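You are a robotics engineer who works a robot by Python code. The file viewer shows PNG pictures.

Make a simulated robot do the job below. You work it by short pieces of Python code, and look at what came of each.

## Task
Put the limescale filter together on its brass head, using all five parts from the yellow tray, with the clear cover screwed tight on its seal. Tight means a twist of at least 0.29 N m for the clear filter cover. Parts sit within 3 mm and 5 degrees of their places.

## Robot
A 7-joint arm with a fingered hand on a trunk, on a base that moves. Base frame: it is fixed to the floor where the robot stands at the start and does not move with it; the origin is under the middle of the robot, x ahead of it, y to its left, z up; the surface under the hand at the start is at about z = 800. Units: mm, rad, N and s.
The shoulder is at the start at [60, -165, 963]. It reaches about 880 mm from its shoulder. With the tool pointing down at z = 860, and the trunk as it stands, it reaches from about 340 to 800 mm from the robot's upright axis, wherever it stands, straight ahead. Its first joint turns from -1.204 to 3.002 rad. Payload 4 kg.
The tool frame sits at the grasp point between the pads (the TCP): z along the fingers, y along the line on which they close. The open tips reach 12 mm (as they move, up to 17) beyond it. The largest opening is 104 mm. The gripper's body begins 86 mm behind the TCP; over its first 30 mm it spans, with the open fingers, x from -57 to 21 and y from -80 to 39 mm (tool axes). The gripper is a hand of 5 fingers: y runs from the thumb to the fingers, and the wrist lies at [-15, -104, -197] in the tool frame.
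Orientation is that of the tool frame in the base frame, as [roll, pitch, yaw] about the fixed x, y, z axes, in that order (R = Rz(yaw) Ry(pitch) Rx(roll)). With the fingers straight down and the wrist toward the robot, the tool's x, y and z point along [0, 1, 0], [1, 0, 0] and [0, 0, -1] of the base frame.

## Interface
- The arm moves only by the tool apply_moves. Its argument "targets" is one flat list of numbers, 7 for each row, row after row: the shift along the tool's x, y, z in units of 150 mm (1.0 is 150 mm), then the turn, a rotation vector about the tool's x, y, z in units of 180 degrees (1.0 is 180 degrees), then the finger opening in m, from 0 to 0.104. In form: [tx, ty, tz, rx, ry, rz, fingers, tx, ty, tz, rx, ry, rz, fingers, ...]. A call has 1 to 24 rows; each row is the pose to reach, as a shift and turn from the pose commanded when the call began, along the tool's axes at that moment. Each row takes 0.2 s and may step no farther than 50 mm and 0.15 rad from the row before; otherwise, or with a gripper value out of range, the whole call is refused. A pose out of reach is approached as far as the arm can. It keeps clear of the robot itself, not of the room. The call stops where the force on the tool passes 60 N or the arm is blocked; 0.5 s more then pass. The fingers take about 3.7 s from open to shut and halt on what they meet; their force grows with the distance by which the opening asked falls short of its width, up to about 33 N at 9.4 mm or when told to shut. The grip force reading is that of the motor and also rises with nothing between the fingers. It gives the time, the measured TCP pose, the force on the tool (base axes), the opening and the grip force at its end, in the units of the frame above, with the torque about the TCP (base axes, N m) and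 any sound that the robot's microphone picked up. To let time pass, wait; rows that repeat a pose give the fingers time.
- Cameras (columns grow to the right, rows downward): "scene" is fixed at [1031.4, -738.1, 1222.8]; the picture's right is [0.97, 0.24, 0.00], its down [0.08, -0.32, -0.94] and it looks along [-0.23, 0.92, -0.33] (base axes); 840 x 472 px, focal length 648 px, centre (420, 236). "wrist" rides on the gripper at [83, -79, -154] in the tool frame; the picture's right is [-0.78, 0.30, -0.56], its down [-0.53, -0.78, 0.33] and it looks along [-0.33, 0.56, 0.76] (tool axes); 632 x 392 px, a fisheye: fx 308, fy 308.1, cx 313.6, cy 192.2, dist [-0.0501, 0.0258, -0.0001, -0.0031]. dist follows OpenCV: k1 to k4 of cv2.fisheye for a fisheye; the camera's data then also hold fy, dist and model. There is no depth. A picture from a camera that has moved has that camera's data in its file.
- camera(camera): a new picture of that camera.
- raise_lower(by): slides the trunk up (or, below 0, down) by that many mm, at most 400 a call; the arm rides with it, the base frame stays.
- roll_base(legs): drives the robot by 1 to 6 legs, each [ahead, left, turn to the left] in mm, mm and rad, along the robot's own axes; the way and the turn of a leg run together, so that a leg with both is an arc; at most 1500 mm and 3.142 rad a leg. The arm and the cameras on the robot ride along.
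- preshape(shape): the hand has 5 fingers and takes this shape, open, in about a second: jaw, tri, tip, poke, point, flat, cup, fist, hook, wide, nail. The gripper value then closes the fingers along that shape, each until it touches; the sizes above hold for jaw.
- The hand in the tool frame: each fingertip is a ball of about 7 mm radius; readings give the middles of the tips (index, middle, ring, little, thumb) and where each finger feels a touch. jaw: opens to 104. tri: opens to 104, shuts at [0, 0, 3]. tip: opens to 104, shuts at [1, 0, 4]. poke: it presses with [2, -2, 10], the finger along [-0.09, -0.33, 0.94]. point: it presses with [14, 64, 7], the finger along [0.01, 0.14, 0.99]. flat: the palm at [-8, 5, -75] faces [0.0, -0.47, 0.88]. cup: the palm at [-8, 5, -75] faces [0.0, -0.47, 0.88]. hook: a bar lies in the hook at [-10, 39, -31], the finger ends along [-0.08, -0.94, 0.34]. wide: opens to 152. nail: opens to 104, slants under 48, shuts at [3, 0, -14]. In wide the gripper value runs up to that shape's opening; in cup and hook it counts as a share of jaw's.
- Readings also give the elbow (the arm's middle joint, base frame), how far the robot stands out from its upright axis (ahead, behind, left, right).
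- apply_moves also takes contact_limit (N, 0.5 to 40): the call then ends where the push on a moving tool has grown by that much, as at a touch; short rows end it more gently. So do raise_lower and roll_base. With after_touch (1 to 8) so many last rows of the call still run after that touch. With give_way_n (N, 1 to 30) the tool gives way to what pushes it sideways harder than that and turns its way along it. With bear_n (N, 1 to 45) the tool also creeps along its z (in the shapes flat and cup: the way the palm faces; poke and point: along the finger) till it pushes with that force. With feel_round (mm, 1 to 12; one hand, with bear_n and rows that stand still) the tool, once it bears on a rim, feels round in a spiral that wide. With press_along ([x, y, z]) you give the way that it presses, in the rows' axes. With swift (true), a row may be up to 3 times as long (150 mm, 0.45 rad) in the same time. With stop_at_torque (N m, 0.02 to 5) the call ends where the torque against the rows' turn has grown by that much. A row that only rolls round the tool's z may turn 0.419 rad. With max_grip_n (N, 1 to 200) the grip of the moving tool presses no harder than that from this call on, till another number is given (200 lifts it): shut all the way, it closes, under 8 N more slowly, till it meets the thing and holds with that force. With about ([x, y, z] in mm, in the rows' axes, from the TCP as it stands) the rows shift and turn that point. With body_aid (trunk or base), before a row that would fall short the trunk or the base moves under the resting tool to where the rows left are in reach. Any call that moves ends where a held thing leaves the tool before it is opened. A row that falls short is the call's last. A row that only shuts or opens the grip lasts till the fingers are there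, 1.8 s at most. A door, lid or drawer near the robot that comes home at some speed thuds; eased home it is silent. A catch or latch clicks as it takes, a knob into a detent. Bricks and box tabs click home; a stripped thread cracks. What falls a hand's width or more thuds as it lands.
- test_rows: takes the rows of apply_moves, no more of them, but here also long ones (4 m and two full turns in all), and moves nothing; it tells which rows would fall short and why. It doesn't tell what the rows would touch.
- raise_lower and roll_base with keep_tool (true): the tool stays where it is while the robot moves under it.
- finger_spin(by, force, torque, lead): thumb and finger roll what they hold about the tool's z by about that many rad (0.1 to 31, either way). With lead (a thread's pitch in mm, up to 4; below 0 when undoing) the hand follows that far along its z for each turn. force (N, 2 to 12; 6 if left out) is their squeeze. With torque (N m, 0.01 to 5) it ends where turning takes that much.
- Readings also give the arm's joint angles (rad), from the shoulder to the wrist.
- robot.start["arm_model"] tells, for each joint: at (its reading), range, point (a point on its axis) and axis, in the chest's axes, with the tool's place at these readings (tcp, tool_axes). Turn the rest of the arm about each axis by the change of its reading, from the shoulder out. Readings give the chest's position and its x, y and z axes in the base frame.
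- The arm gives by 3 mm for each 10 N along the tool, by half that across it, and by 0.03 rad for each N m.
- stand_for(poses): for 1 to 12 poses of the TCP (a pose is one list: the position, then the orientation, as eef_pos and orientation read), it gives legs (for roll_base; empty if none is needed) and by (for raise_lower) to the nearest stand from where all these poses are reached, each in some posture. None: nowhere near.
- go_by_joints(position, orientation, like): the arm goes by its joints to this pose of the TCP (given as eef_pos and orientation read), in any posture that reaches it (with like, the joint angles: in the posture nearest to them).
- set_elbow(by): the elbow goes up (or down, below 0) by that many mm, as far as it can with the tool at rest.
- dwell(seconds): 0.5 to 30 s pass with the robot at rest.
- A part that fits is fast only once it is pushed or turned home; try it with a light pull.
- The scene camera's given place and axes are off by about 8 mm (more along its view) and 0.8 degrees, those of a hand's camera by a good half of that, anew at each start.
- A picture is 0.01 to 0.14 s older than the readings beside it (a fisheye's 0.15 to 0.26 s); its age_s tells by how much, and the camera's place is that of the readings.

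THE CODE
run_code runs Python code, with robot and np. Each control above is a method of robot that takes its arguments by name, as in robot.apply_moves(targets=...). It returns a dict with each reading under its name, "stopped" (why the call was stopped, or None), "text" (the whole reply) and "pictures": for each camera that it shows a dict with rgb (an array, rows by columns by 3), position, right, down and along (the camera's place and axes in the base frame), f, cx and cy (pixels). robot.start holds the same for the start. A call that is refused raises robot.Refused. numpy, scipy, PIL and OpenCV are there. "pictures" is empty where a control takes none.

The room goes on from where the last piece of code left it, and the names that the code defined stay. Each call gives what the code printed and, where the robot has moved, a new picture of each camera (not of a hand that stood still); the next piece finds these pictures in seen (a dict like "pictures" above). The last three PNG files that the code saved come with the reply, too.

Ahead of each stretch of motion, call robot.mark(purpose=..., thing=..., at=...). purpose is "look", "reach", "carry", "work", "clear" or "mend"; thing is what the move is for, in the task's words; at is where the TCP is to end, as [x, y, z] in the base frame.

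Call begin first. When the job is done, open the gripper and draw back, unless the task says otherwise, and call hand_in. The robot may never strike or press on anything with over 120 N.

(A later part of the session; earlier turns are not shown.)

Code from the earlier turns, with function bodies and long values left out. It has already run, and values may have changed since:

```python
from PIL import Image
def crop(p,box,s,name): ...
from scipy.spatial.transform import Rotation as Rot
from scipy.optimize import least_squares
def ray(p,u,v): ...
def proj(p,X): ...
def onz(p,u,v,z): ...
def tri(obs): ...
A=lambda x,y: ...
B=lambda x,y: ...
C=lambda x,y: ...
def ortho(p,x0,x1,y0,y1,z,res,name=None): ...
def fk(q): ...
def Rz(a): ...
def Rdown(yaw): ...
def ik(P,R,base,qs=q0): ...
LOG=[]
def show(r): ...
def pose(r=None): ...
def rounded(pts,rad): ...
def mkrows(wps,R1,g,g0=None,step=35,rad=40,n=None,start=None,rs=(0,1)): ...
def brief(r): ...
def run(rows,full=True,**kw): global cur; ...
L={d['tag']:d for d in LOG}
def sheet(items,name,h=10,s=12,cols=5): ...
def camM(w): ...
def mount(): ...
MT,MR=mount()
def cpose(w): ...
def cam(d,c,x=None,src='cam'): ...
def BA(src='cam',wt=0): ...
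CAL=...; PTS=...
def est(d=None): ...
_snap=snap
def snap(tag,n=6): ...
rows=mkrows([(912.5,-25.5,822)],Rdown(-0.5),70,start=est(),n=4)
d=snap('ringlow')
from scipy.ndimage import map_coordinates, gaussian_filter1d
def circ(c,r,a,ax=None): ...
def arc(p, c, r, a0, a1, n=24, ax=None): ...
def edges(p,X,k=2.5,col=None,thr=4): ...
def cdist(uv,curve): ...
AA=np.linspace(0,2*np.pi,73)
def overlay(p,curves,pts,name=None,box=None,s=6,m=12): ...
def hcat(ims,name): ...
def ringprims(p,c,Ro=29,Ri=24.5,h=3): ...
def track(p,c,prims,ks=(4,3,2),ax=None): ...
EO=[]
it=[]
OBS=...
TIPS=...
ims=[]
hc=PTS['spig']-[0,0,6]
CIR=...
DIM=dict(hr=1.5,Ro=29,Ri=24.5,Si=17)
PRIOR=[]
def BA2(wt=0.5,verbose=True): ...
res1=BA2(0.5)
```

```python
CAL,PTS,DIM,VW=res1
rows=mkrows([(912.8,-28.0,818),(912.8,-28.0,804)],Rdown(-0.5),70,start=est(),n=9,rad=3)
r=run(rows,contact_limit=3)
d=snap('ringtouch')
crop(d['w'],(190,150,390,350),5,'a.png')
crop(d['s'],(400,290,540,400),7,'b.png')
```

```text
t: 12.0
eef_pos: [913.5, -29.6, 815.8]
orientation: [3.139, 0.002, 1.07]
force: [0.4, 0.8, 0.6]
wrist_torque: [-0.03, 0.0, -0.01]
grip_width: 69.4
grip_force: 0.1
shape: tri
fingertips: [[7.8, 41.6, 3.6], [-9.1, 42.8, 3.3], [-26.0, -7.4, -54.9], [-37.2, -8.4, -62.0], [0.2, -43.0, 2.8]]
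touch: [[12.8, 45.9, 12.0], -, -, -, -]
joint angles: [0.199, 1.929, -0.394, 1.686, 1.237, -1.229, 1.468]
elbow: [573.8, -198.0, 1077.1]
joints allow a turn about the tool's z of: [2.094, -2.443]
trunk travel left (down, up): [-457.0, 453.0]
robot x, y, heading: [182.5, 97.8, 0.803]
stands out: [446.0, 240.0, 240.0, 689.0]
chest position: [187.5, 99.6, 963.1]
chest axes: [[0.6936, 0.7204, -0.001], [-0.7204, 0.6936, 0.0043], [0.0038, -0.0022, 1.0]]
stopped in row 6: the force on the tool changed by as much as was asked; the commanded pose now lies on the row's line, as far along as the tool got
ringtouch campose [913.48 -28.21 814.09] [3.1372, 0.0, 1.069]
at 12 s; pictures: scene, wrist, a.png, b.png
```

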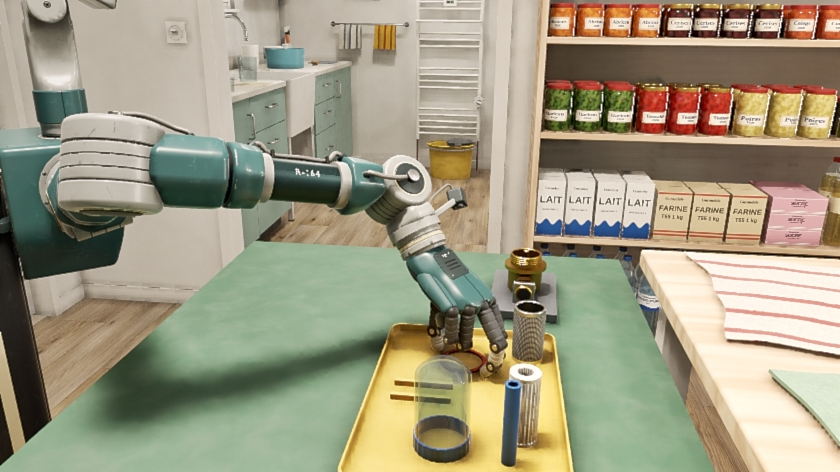

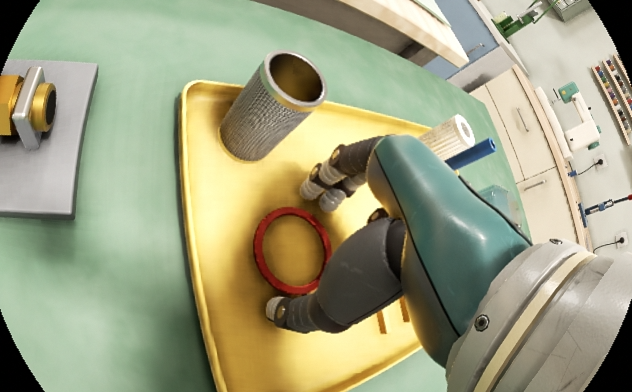

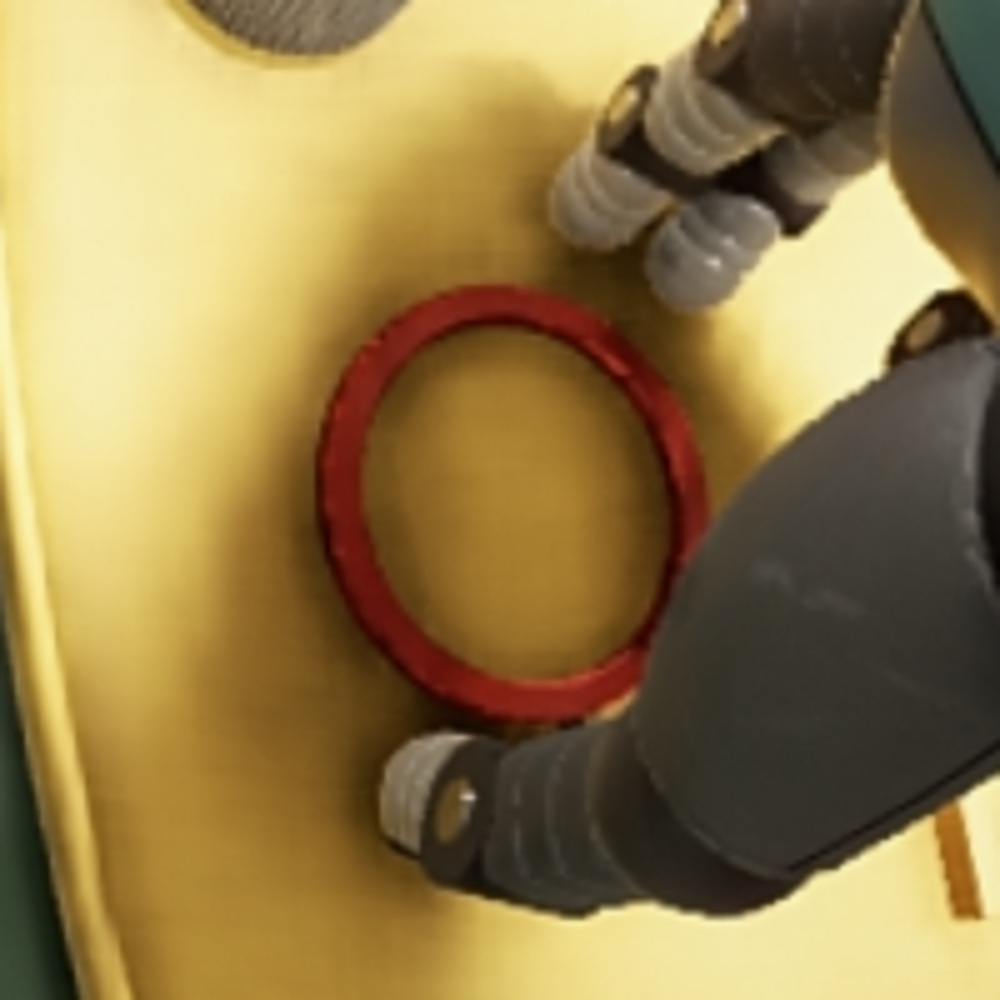

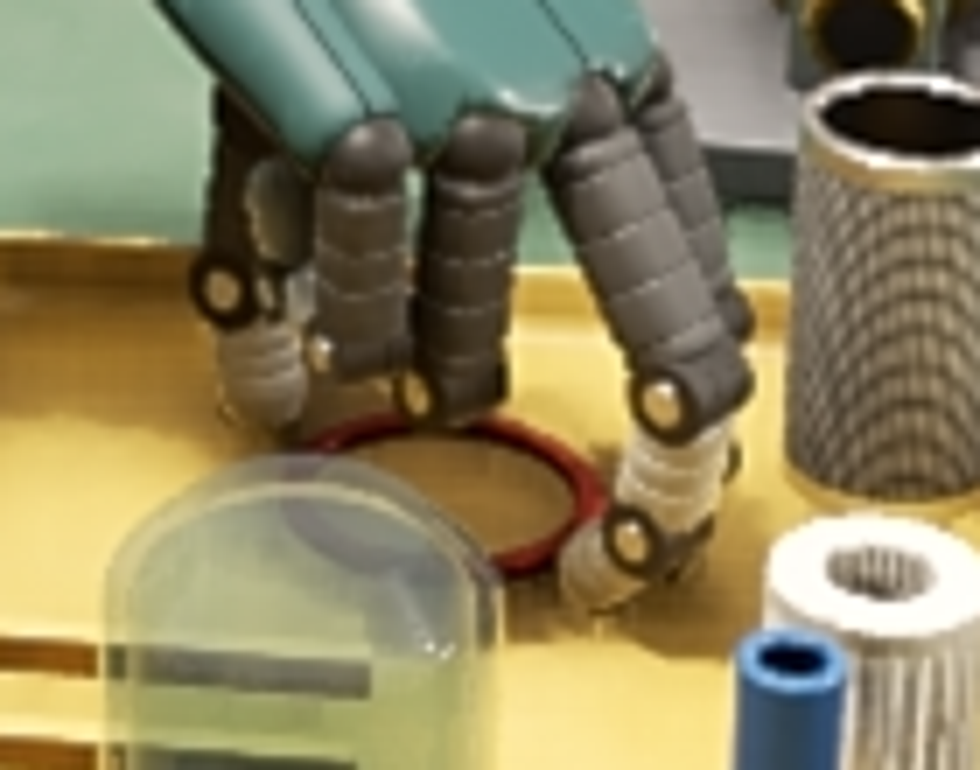

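```python
a=-0.022/np.pi
rows=[0,0,0.8/150,a,0,0,0.070]*2+[0,0,0.8/150,a,0,0,0.040]*5
r=run(rows,bear_n=3,max_grip_n=6)
d=snap('ringgrip')
crop(d['w'],(190,150,390,350),5,'a.png')
crop(d['s'],(400,290,540,400),7,'b.png')
```

```text
t: 14.3
eef_pos: [912.7, -30.7, 818.5]
orientation: [3.111, 0.003, 1.069]
force: [-0.2, 0.2, 3.9]
mean force: [-0.42, 0.44, 3.8]
wrist_torque: [-0.02, 0.0, 0.02]
grip_width: 43.0
grip_force: 6.2
shape: tri
fingertips: [[8.7, 25.3, 3.1], [-9.6, 27.5, 4.7], [-24.9, -6.3, -64.3], [-37.7, -6.2, -68.9], [0.5, -32.7, 2.8]]
touch: [[5.1, 26.0, 11.2], [-4.5, 27.0, 10.9], -, -, [0.8, -31.1, 9.5]]
joint angles: [0.206, 1.939, -0.41, 1.707, 1.213, -1.222, 1.494]
elbow: [572.1, -193.9, 1080.8]
joints allow a turn about the tool's z of: [2.094, -2.443]
trunk travel left (down, up): [-457.0, 453.0]
robot x, y, heading: [182.5, 97.8, 0.803]
stands out: [444.0, 240.0, 240.0, 680.0]
chest position: [187.0, 98.0, 961.0]
chest axes: [[0.6936, 0.7203, -0.0007], [-0.7203, 0.6936, 0.0038], [0.0032, -0.0021, 1.0]]
ringgrip campose [911.73 -30.41 818.47] [3.1132, 0.0018, 1.0688]
at 14 s; pictures: scene, wrist, a.png, b.png
```

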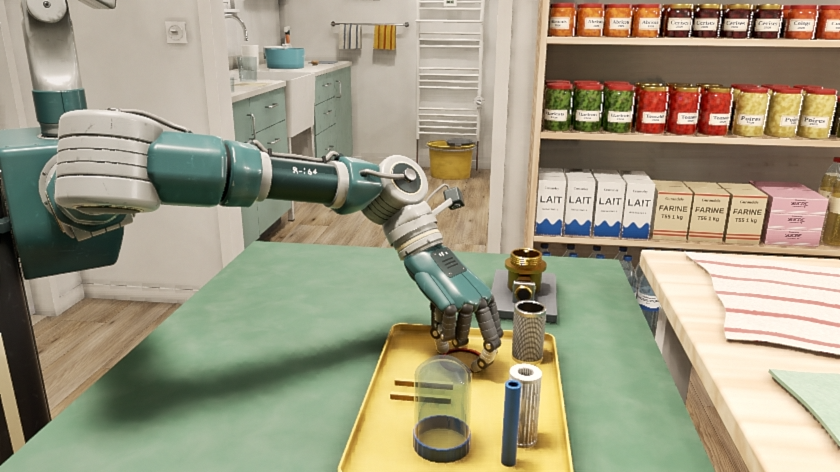

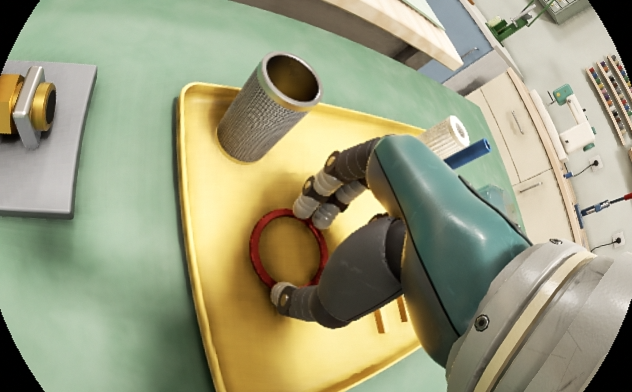

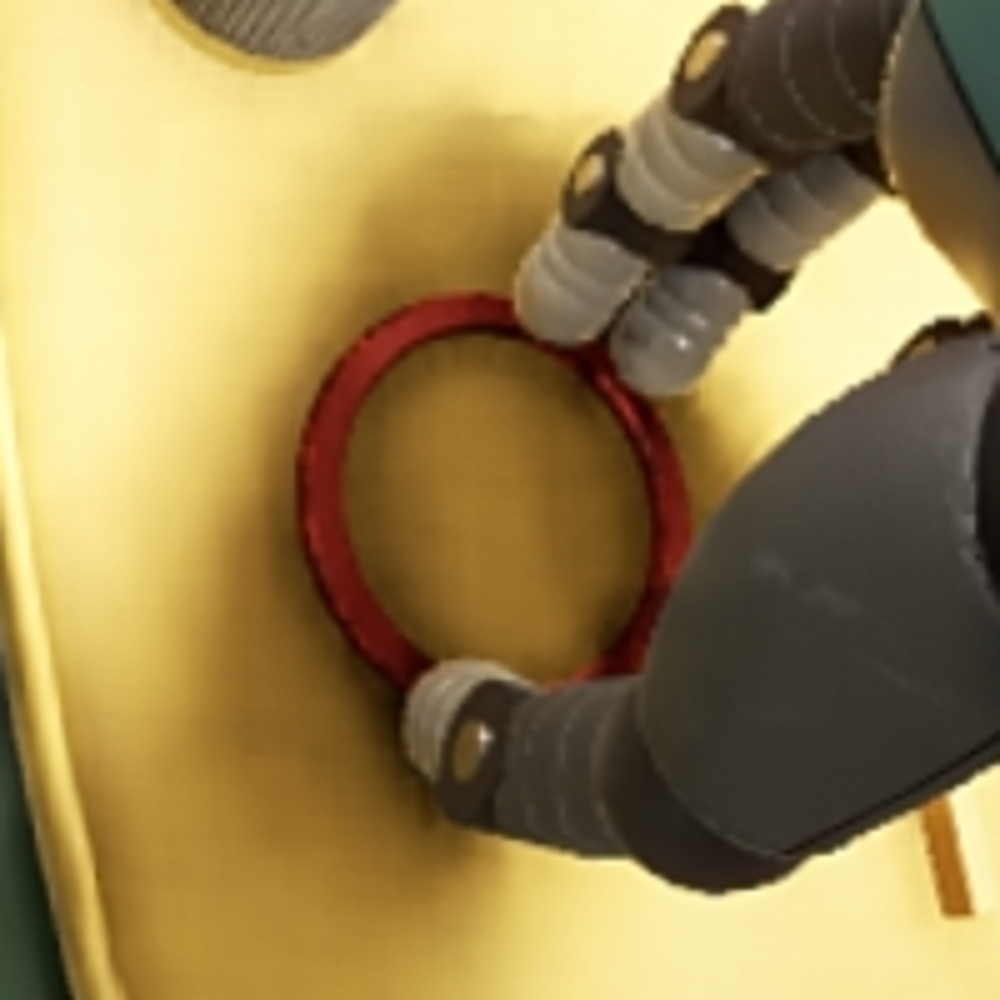

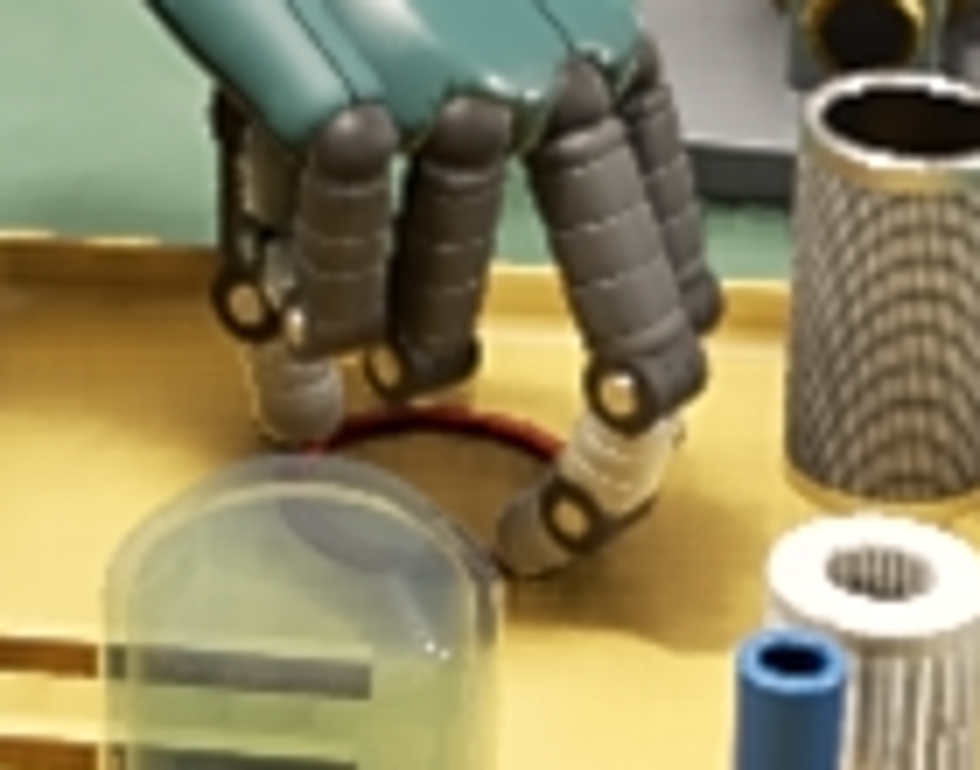

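```python
def wcam(d,PR=None):
    P,R=PR or est(d);p=dict(d['w']);p['position']=P+R@(MT+CAL[6:9]);p['right'],p['down'],p['along']=(R@MR@Rot.from_rotvec(CAL[9:12]/1000).as_matrix()).T;return p
def scam(d): return cam(d,'s')
def axv(t): 
    a=np.array([t[0],t[1],1.]);return a/np.linalg.norm(a)
def track2(ps,c,prims,ks=(4,2.5,2),t=(0,0),tsd=0.1):
    x=np.r_[c,t].astype(float)
    for k in ks:
        ax=axv(x[3:]);c=x[:3]
        E=[[edges(p,arc(p,c+ax*dz,r,a0,a1,max(5,int((a1-a0)/6)),ax),k,col) for dz,r,a0,a1,col in prs] for p,prs in zip(ps,prims)]
        x0=x.copy()
        f=lambda x:np.concatenate([cdist(e,proj(p,circ(x[:3]+axv(x[3:])*pr[0],pr[1],AA,axv(x[3:])))) for p,Ep,prs in zip(ps,E,prims) for e,pr in zip(Ep,prs)]+[(x-x0)[:3]*.02,(x[3:]-t)/tsd*.3])
        s=least_squares(f,x,loss='cauchy',f_scale=.4,x_scale=[1,1,1,.03,.03]);x=s.x
    return x,E,np.median(abs(s.fun))
RP=ringprims(None,None,29.4,24.0,2.05)
ims=[]
for t in ['ringlow','ringtouch','ringgrip']:
    d=L[t];ps=[wcam(d),scam(d)];x,E,e=track2(ps,PTS['ring'],[RP,RP]);P,R=est(d)
    print(t,x[:3],x[3:]*1000,e,'tool',R.T@(x[:3]-P),P)
    for p,Ep in zip(ps,E): ims.append(overlay(p,[],Ep,box=(245,200,340,300) if p is ps[0] else (432,340,495,380),s=4))
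hcat(ims[2:],'a.png')
crop(L['ringtouch']['s'],(425,330,505,385),12,'b.png');crop(L['ringgrip']['s'],(425,330,505,385),12,'c.png')
```

```text
ringlow [912.44 -27.63 805.84] [-3.84 -2.44] 0.1800996103940256 tool [-1.61  1.81 15.42] [911.69 -25.38 821.28]
ringtouch [912.57 -28.07 806.04] [-6.74 -2.48] 0.1937711841660057 tool [ 0.3  -1.24  8.9 ] [913.49 -28.91 814.95]
ringgrip [911.39 -28.4  806.86] [-5.44  6.23] 0.21024492408175535 tool [ 1.51 -2.1  11.56] [912.22 -30.55 818.48]
at 14 s; pictures: a.png, b.png, c.png
```

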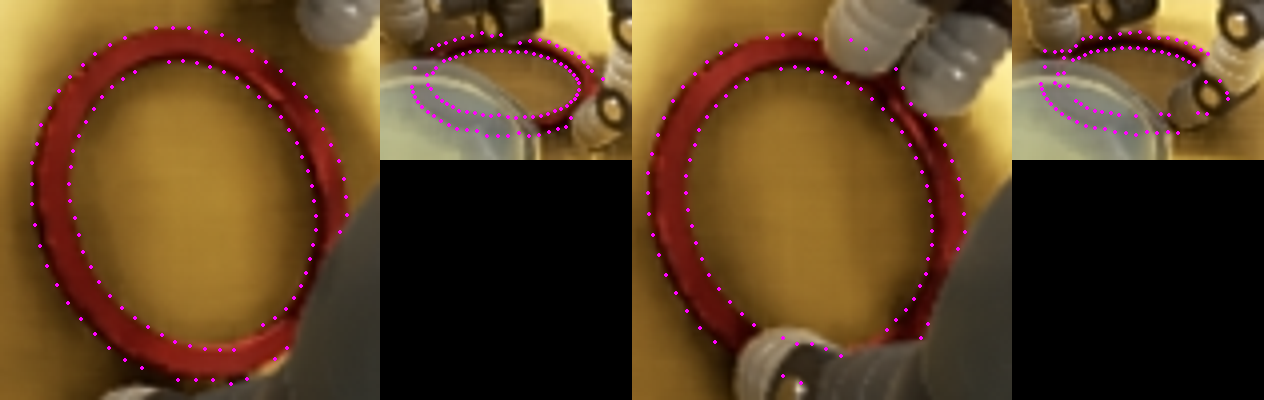

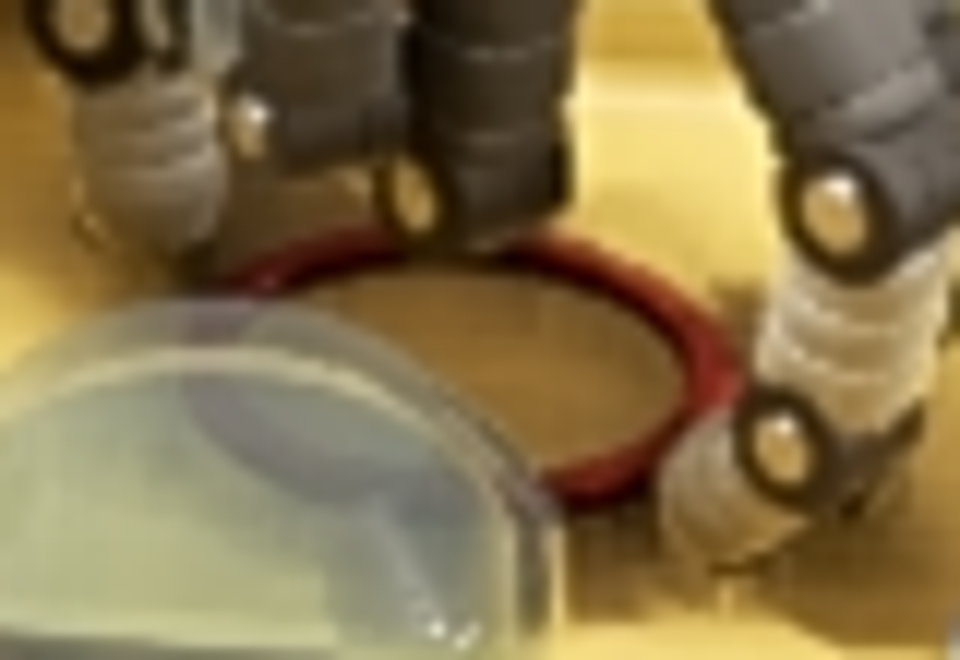

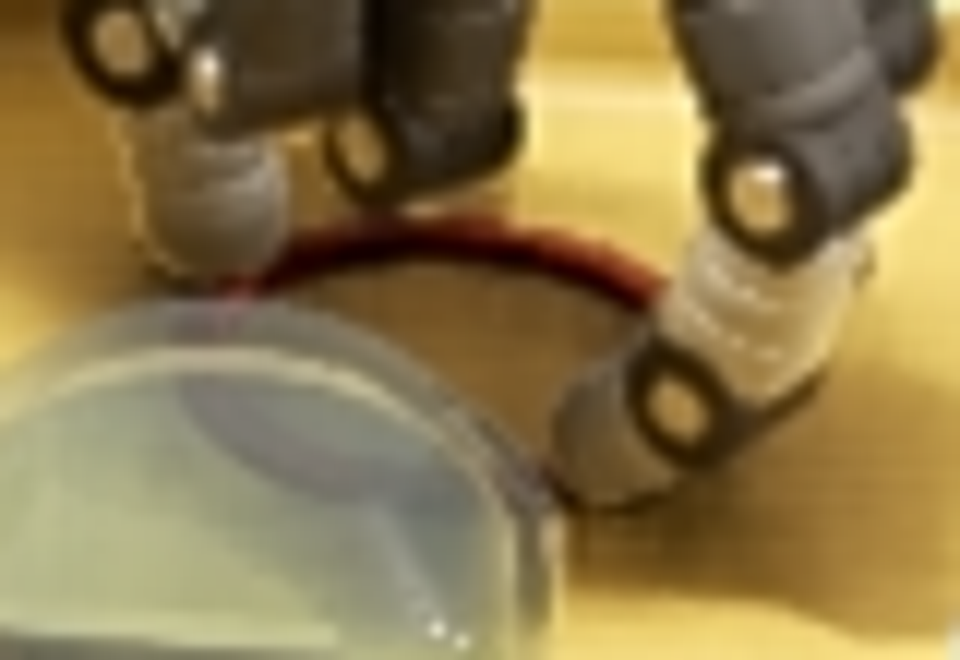

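```python
robot.mark(purpose='mend',thing='red seal',at=[912,-29,815])
r=run([0.8/150,-0.5/150,-2.5/150,0,0,0,0.063]*4,full=False)
r=run(sum([[0,0,z/150,0,0,0,0.063] for z in (2,3,4,5,6,7,8,9)],[]),contact_limit=2.5)
d=snap('ringtouch2')
ps=[wcam(d),scam(d)];x,E,e=track2(ps,PTS['ring'],[RP,RP]);P,R=est(d);print(x[:3],x[3:]*1000,e,'tool',R.T@(x[:3]-P),P)
crop(d['s'],(425,330,505,385),12,'b.png')
```

```text
t 15.5 stopped: None | pos [912.1, -28.9, 819.0] ori [3.113, 0.005, 1.069] F [-0.7, -0.5, 0.7] T [-0.02, 0.01, 0.01] grip 61.7 0.1
t: 16.9
eef_pos: [911.6, -29.6, 817.8]
orientation: [3.115, 0.002, 1.069]
force: [0.7, 0.1, 1.6]
wrist_torque: [-0.01, 0.02, 0.06]
grip_width: 61.7
grip_force: 0.1
shape: tri
fingertips: [[8.5, 38.5, 4.0], [-10.4, 38.9, 4.1], [-25.1, -6.9, -56.6], [-37.0, -8.0, -61.1], [-0.4, -40.0, 2.9]]
touch: [-, -, -, -, [4.1, -43.3, 10.1]]
joint angles: [0.206, 1.936, -0.407, 1.707, 1.213, -1.227, 1.494]
elbow: [572.8, -196.7, 1078.0]
joints allow a turn about the tool's z of: [2.094, -2.443]
trunk travel left (down, up): [-457.0, 453.0]
robot x, y, heading: [182.5, 97.8, 0.803]
stands out: [446.0, 240.0, 240.0, 685.0]
chest position: [186.8, 97.6, 962.4]
chest axes: [[0.6936, 0.7204, -0.0011], [-0.7204, 0.6936, 0.0042], [0.0038, -0.0022, 1.0]]
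stopped in row 4: the force on the tool changed by as much as was asked; the commanded pose now lies on the row's line, as far along as the tool got
ringtouch2 campose [911.02 -29.79 817.22] [3.1157, 0.0012, 1.0677]
[911.54 -28.08 806.92] [-10.23   3.93] 0.23428833873515217 tool [ 1.54 -0.85 10.57] [911.31 -29.69 817.51]
at 17 s; pictures: scene, wrist, b.png
```

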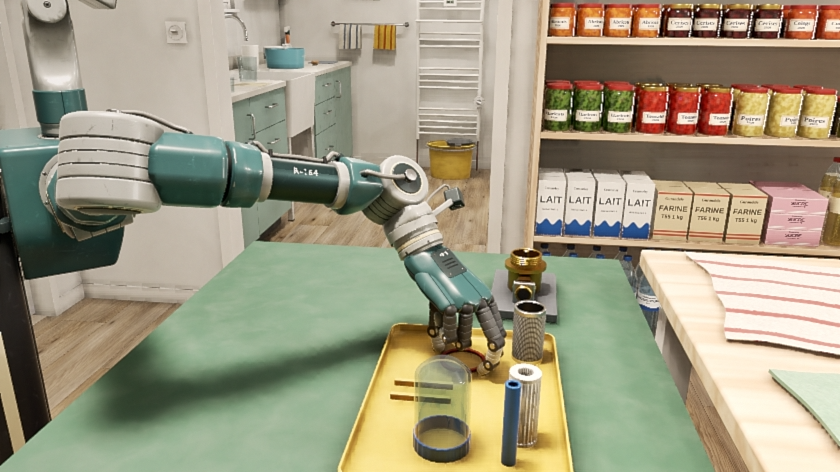

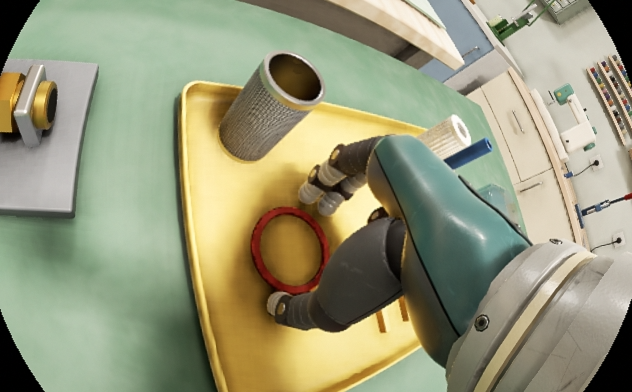

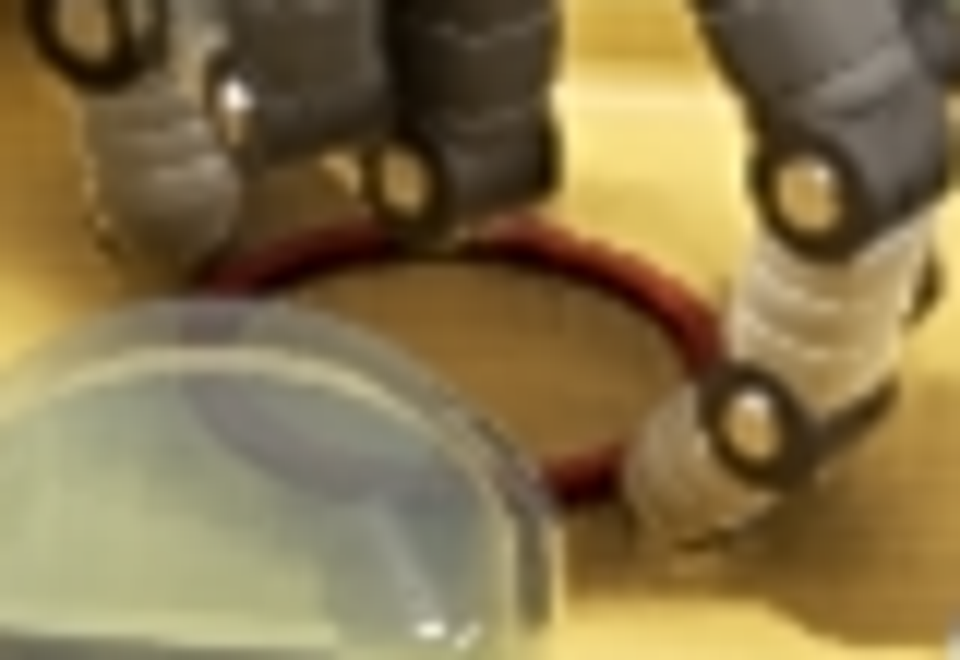

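```python
r=run([0,0,1.4/150,0.017/np.pi,0,0,0.063]*3)
d=snap('ringtouch3')
ps=[wcam(d),scam(d)];x,E,e=track2(ps,PTS['ring'],[RP,RP]);P,R=est(d);print(x[:3],x[3:]*1000,e,'tool',R.T@(x[:3]-P),P)
crop(d['s'],(425,330,505,385),12,'b.png')
```

```text
t: 18.0
eef_pos: [912.4, -28.9, 815.7]
orientation: [3.134, 0.003, 1.072]
force: [0.1, 1.2, 1.2]
mean force: [0.05, 0.01, 2.04]
wrist_torque: [0.0, 0.02, 0.04]
grip_width: 61.5
grip_force: 0.1
shape: tri
fingertips: [[8.5, 38.5, 4.0], [-8.7, 38.7, 4.2], [-25.1, -6.9, -56.6], [-37.0, -8.0, -61.1], [-0.4, -38.4, 2.9]]
touch: [-, [-12.9, 37.9, 12.1], -, -, [3.6, -44.1, 10.7]]
joint angles: [0.204, 1.929, -0.398, 1.693, 1.234, -1.232, 1.473]
elbow: [571.0, -197.9, 1075.7]
joints allow a turn about the tool's z of: [2.094, -2.443]
trunk travel left (down, up): [-457.0, 453.0]
robot x, y, heading: [182.5, 97.8, 0.803]
stands out: [446.0, 240.0, 240.0, 686.0]
chest position: [186.6, 97.6, 962.4]
chest axes: [[0.6936, 0.7203, -0.0009], [-0.7203, 0.6936, 0.0041], [0.0036, -0.0021, 1.0]]
ringtouch3 campose [912.14 -28.25 816.26] [3.135, 0.0024, 1.0702]
[912.47 -27.11 806.22] [-9.45  0.72] 0.1878116886572852 tool [ 1.41 -0.6   9.75] [912.27 -28.58 815.98]
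at 18 s; pictures: scene, wrist, b.png
```

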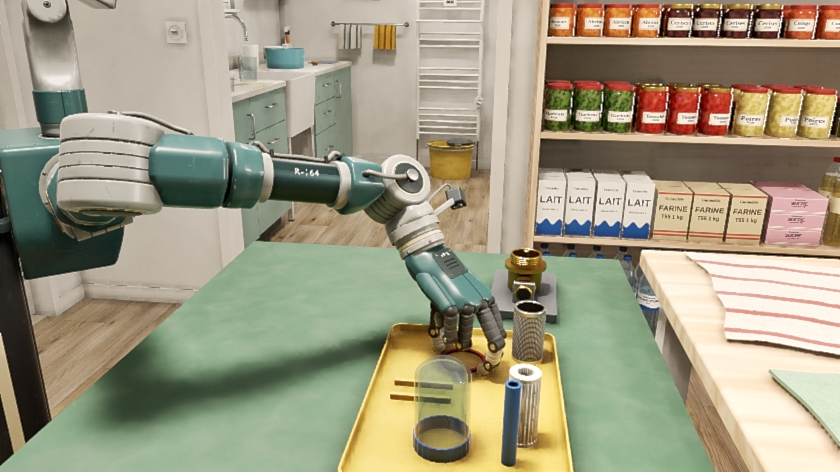

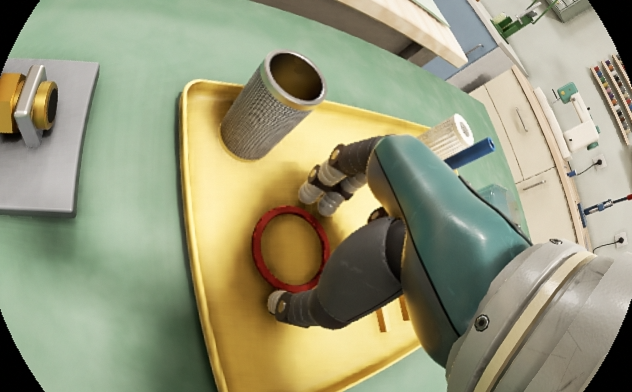

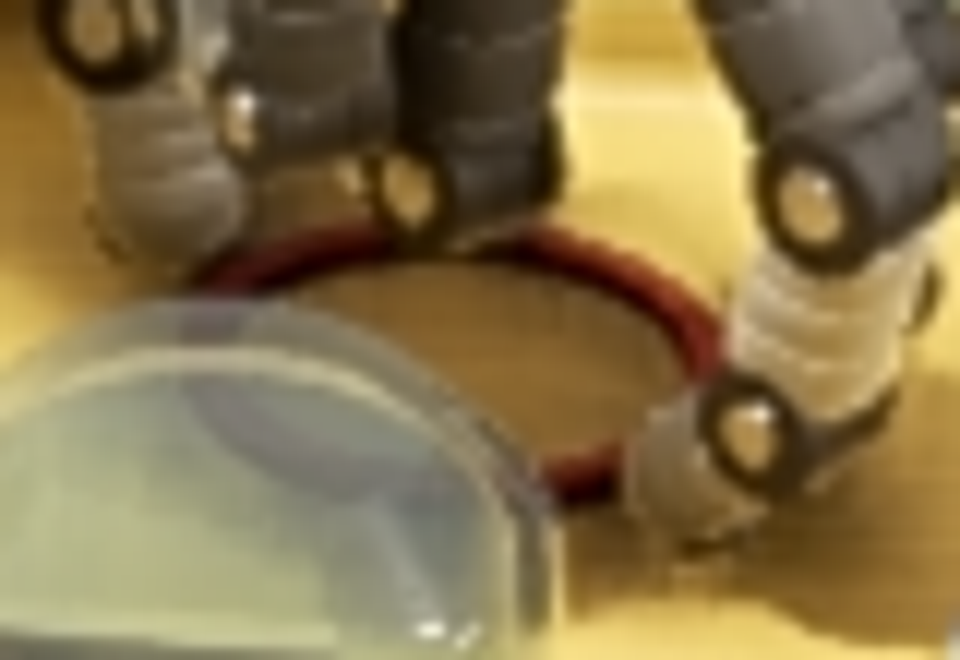

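```python
r=run([0.8/150,0,0.3/150,0,0,0,0.030]*5,max_grip_n=6)
d=snap('ringgrip2')
ps=[wcam(d),scam(d)];x,E,e=track2(ps,PTS['ring'],[RP,RP]);P,R=est(d);print(x[:3],x[3:]*1000,e,'tool',R.T@(x[:3]-P),P)
crop(d['w'],(230,170,370,330),6,'a.png')
crop(d['s'],(425,330,505,385),12,'b.png')
```

```text
t: 19.7
eef_pos: [912.9, -30.8, 816.5]
orientation: [3.13, 0.0, 1.068]
force: [-0.1, -0.1, 6.0]
mean force: [-0.32, 0.43, 4.72]
wrist_torque: [0.04, 0.09, -0.03]
grip_width: 43.0
grip_force: 5.5
shape: tri
fingertips: [[9.1, 27.2, 4.3], [-8.4, 29.1, 3.3], [-25.5, -5.7, -63.6], [-36.1, -5.8, -68.7], [-0.2, -28.9, 2.9]]
touch: [[8.4, 26.9, 10.0], [-6.8, 26.4, 10.6], -, -, [-0.4, -29.9, 8.9]]
joint angles: [0.202, 1.929, -0.394, 1.693, 1.23, -1.232, 1.475]
elbow: [571.0, -197.9, 1075.7]
joints allow a turn about the tool's z of: [2.094, -2.443]
trunk travel left (down, up): [-457.0, 453.0]
robot x, y, heading: [182.5, 97.8, 0.803]
stands out: [446.0, 240.0, 240.0, 680.0]
chest position: [186.0, 97.7, 961.9]
chest axes: [[0.6936, 0.7204, -0.0006], [-0.7203, 0.6936, 0.0036], [0.003, -0.0021, 1.0]]
ringgrip2 campose [912.65 -28.17 817.77] [3.1301, -0.001, 1.0667]
[912.71 -28.26 806.73] [ 0.6  -4.74] 0.19384100622046316 tool [ 1.04 -0.77 10.4 ] [912.77 -29.48 817.14]
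at 20 s; pictures: scene, wrist, a.png, b.png
```

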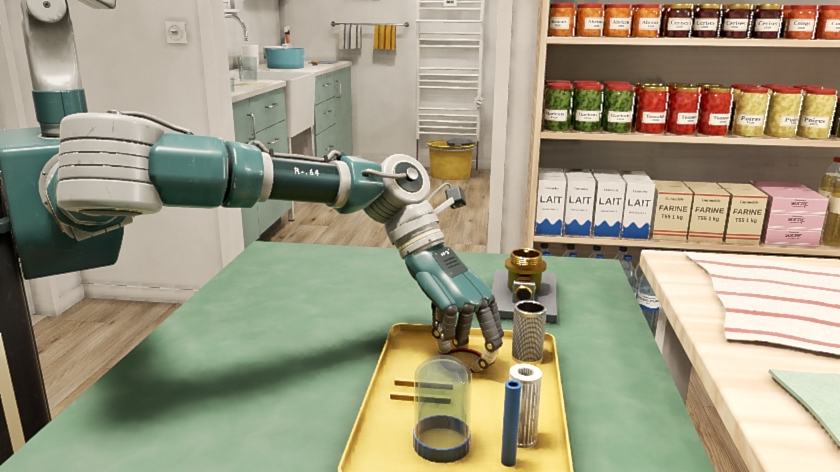

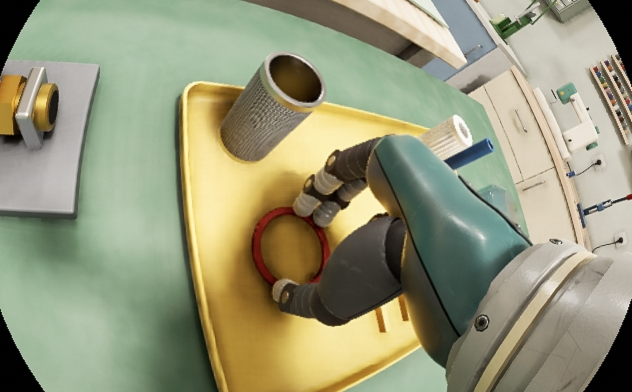

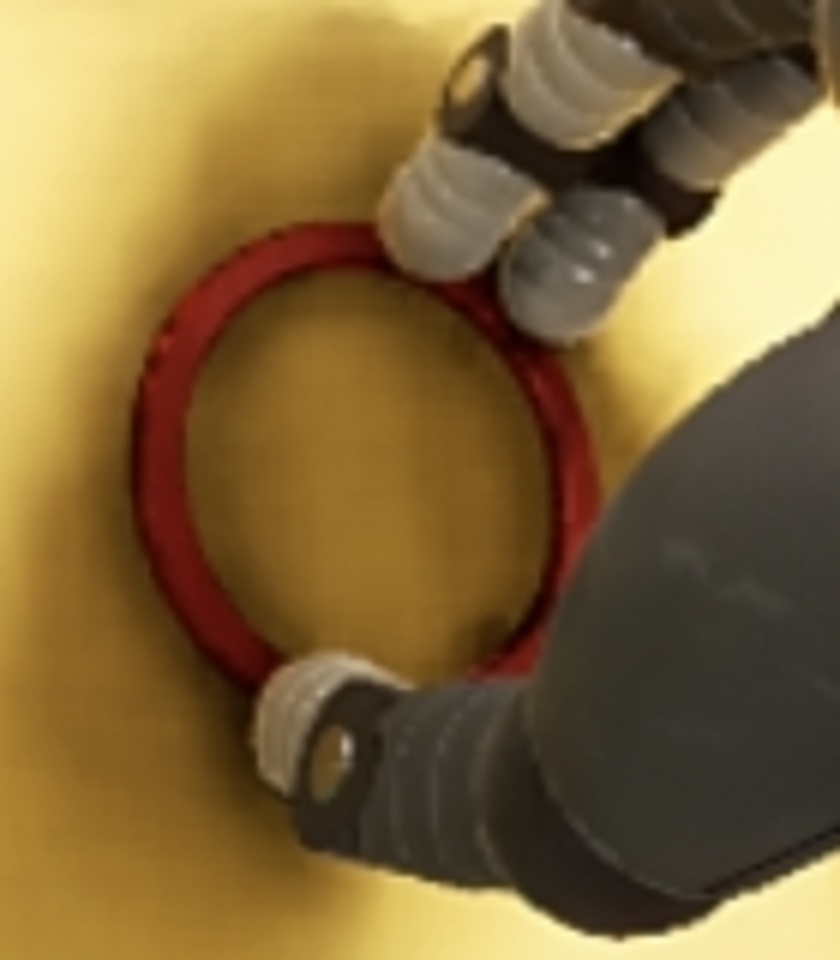

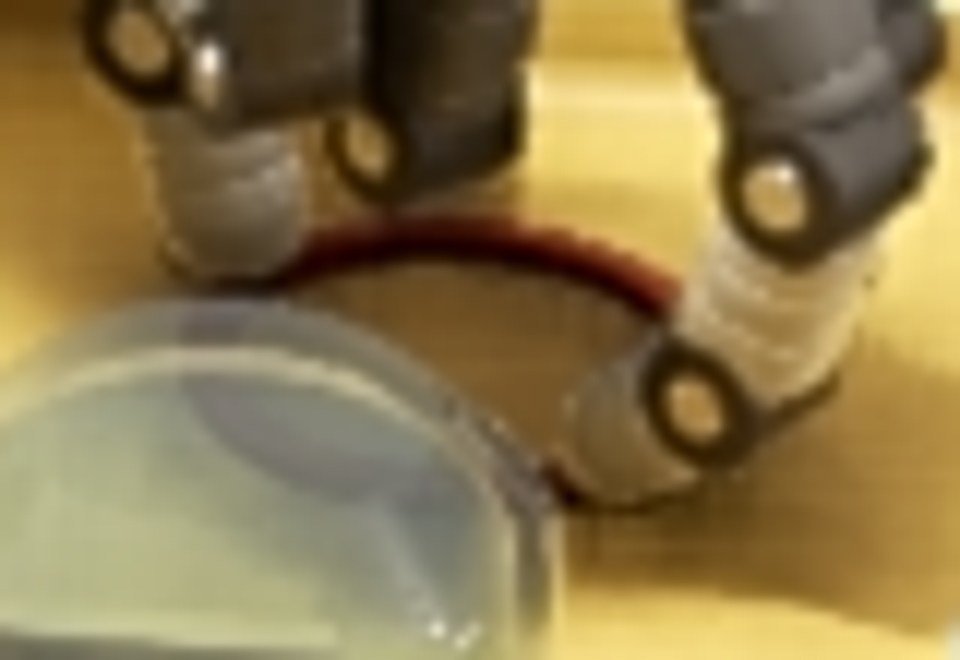

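```python
robot.mark(purpose='carry',thing='red seal',at=[970,191,875])
r=run(sum([[0,0,-z/150,0,0,0,0.030] for z in (2,6,12)],[]))
d=snap('ringlift')
P,R=est(d)
crop(d['w'],(230,170,370,330),6,'a.png')
crop(d['s'],(425,320,505,385),12,'b.png')
ps=[wcam(d),scam(d)];x,E,e=track2(ps,P+R@[1,-1,10.4],[RP,RP]);print(x[:3],x[3:]*1000,e,'tool',R.T@(x[:3]-P),P)
```

```text
t: 20.8
eef_pos: [912.0, -29.7, 825.8]
orientation: [3.131, 0.002, 1.068]
force: [0.0, 0.4, 0.4]
wrist_torque: [0.01, 0.03, 0.0]
grip_width: 41.1
grip_force: 6.1
shape: tri
fingertips: [[9.3, 25.4, 3.9], [-8.4, 29.1, 3.3], [-25.9, -3.3, -65.0], [-36.9, -5.4, -70.0], [-0.5, -28.0, 3.5]]
touch: [[5.5, 28.0, 11.8], [-5.8, 26.8, 10.9], -, -, [0.1, -29.0, 10.9]]
joint angles: [0.209, 1.939, -0.384, 1.693, 1.244, -1.246, 1.461]
elbow: [572.2, -198.6, 1078.5]
joints allow a turn about the tool's z of: [2.094, -2.443]
trunk travel left (down, up): [-457.0, 453.0]
robot x, y, heading: [182.5, 97.8, 0.803]
stands out: [446.0, 240.0, 240.0, 680.0]
chest position: [187.7, 98.5, 963.3]
chest axes: [[0.6936, 0.7204, -0.0011], [-0.7204, 0.6936, 0.0043], [0.0039, -0.0022, 1.0]]
ringlift campose [910.65 -27.94 824.96] [3.1319, 0.0018, 1.0688]
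[911.21 -27.49 814.02] [-19.23  -4.18] 0.2956083667721884 tool [ 1.14 -0.85 11.35] [911.32 -28.82 825.38]
at 21 s; pictures: scene, wrist, a.png, b.png
```

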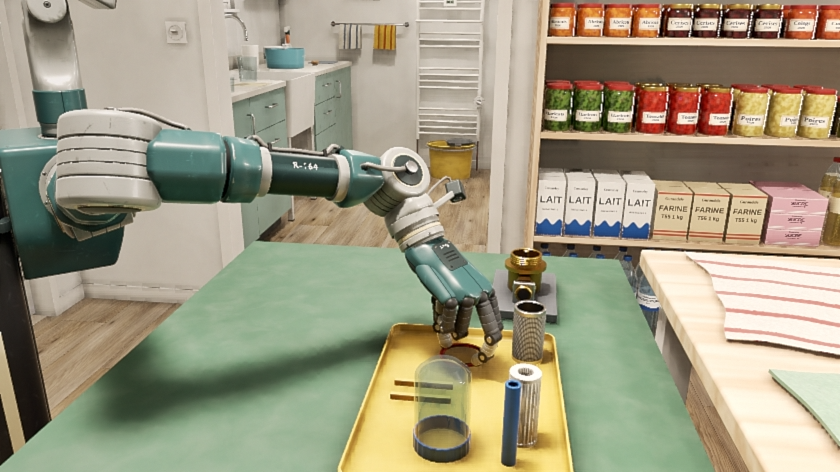

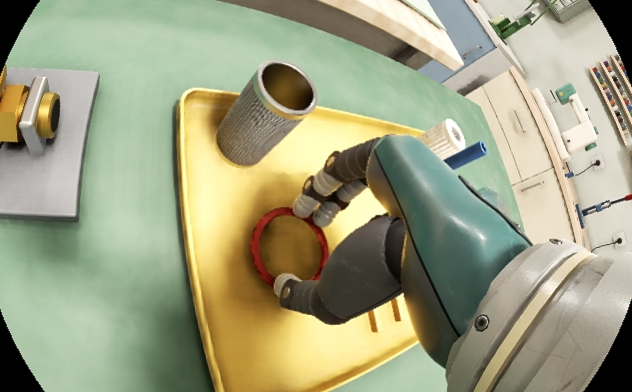

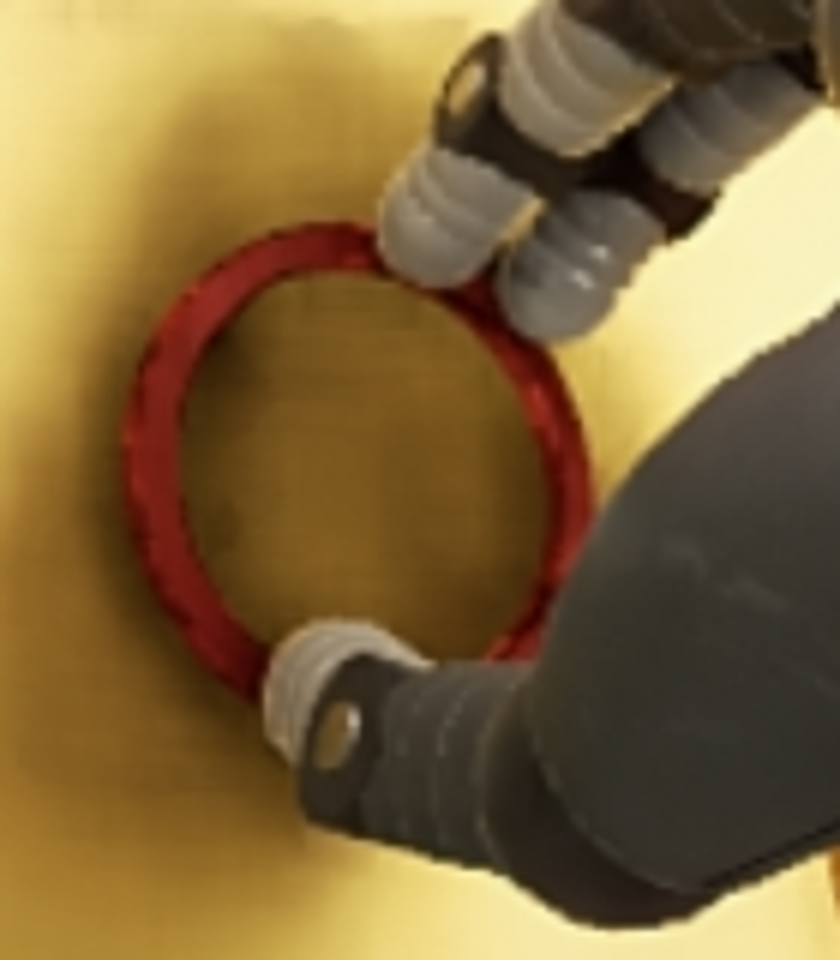

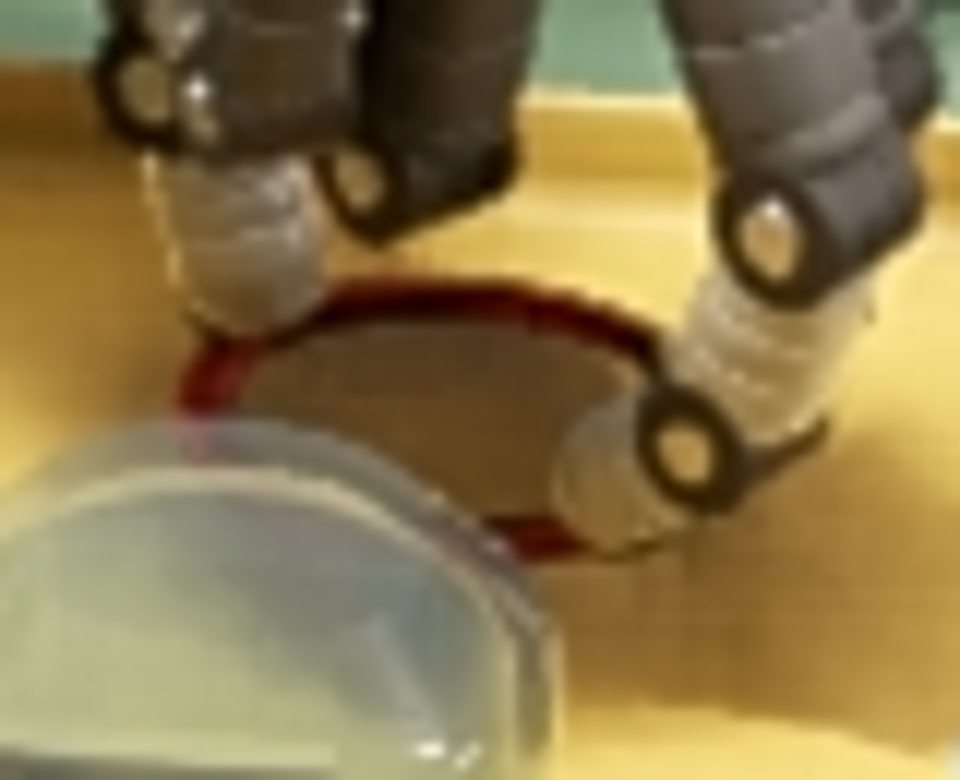

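```python
ring_t=R.T@(x[:3]-P);ring_ax=R.T@axv(x[3:]);print(ring_t,ring_ax)
H=PTS['spig'].copy()
R1=Rdown(0.3);tgt=np.array([H[0],H[1],891])-R1@ring_t
rows=mkrows([(911,-26,925),(tgt[0]-5,tgt[1]-20,915),tgt],R1,30,start=est(),n=16,rad=40,rs=(0.25,1))
r=run(rows)
d=snap('ringover')
P,R=est(d)
crop(d['w'],(210,160,380,340),5,'a.png')
crop(d['s'],(485,205,570,290),10,'b.png')
```

```text
[ 1.14 -0.85 11.35] [-0.01 -0.   -1.  ]
t: 24.5
eef_pos: [972.1, 190.7, 902.7]
orientation: [3.139, 0.001, 1.871]
force: [-0.4, 0.1, 0.3]
wrist_torque: [0.01, -0.03, -0.01]
grip_width: 41.2
grip_force: 5.6
shape: tri
fingertips: [[8.7, 27.0, 3.9], [-8.4, 29.1, 3.3], [-25.9, -3.3, -65.0], [-36.9, -5.4, -70.0], [-0.5, -28.0, 3.5]]
touch: [[6.8, 27.8, 10.7], [-5.5, 27.2, 11.6], -, -, [0.6, -28.8, 10.7]]
joint angles: [-0.614, 2.178, 0.447, 1.253, 1.754, -0.937, 0.611]
elbow: [634.2, -65.1, 1115.1]
joints allow a turn about the tool's z of: [1.396, -1.222]
trunk travel left (down, up): [-457.0, 453.0]
robot x, y, heading: [182.5, 97.8, 0.803]
stands out: [668.0, 240.0, 240.0, 571.0]
chest position: [187.5, 98.4, 962.8]
chest axes: [[0.6936, 0.7204, -0.0023], [-0.7204, 0.6936, 0.004], [0.0044, -0.0011, 1.0]]
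ringover campose [971.03 189.9  902.91] [3.1414, 0.0006, 1.8695]
at 24 s; pictures: scene, wrist, a.png, b.png
```

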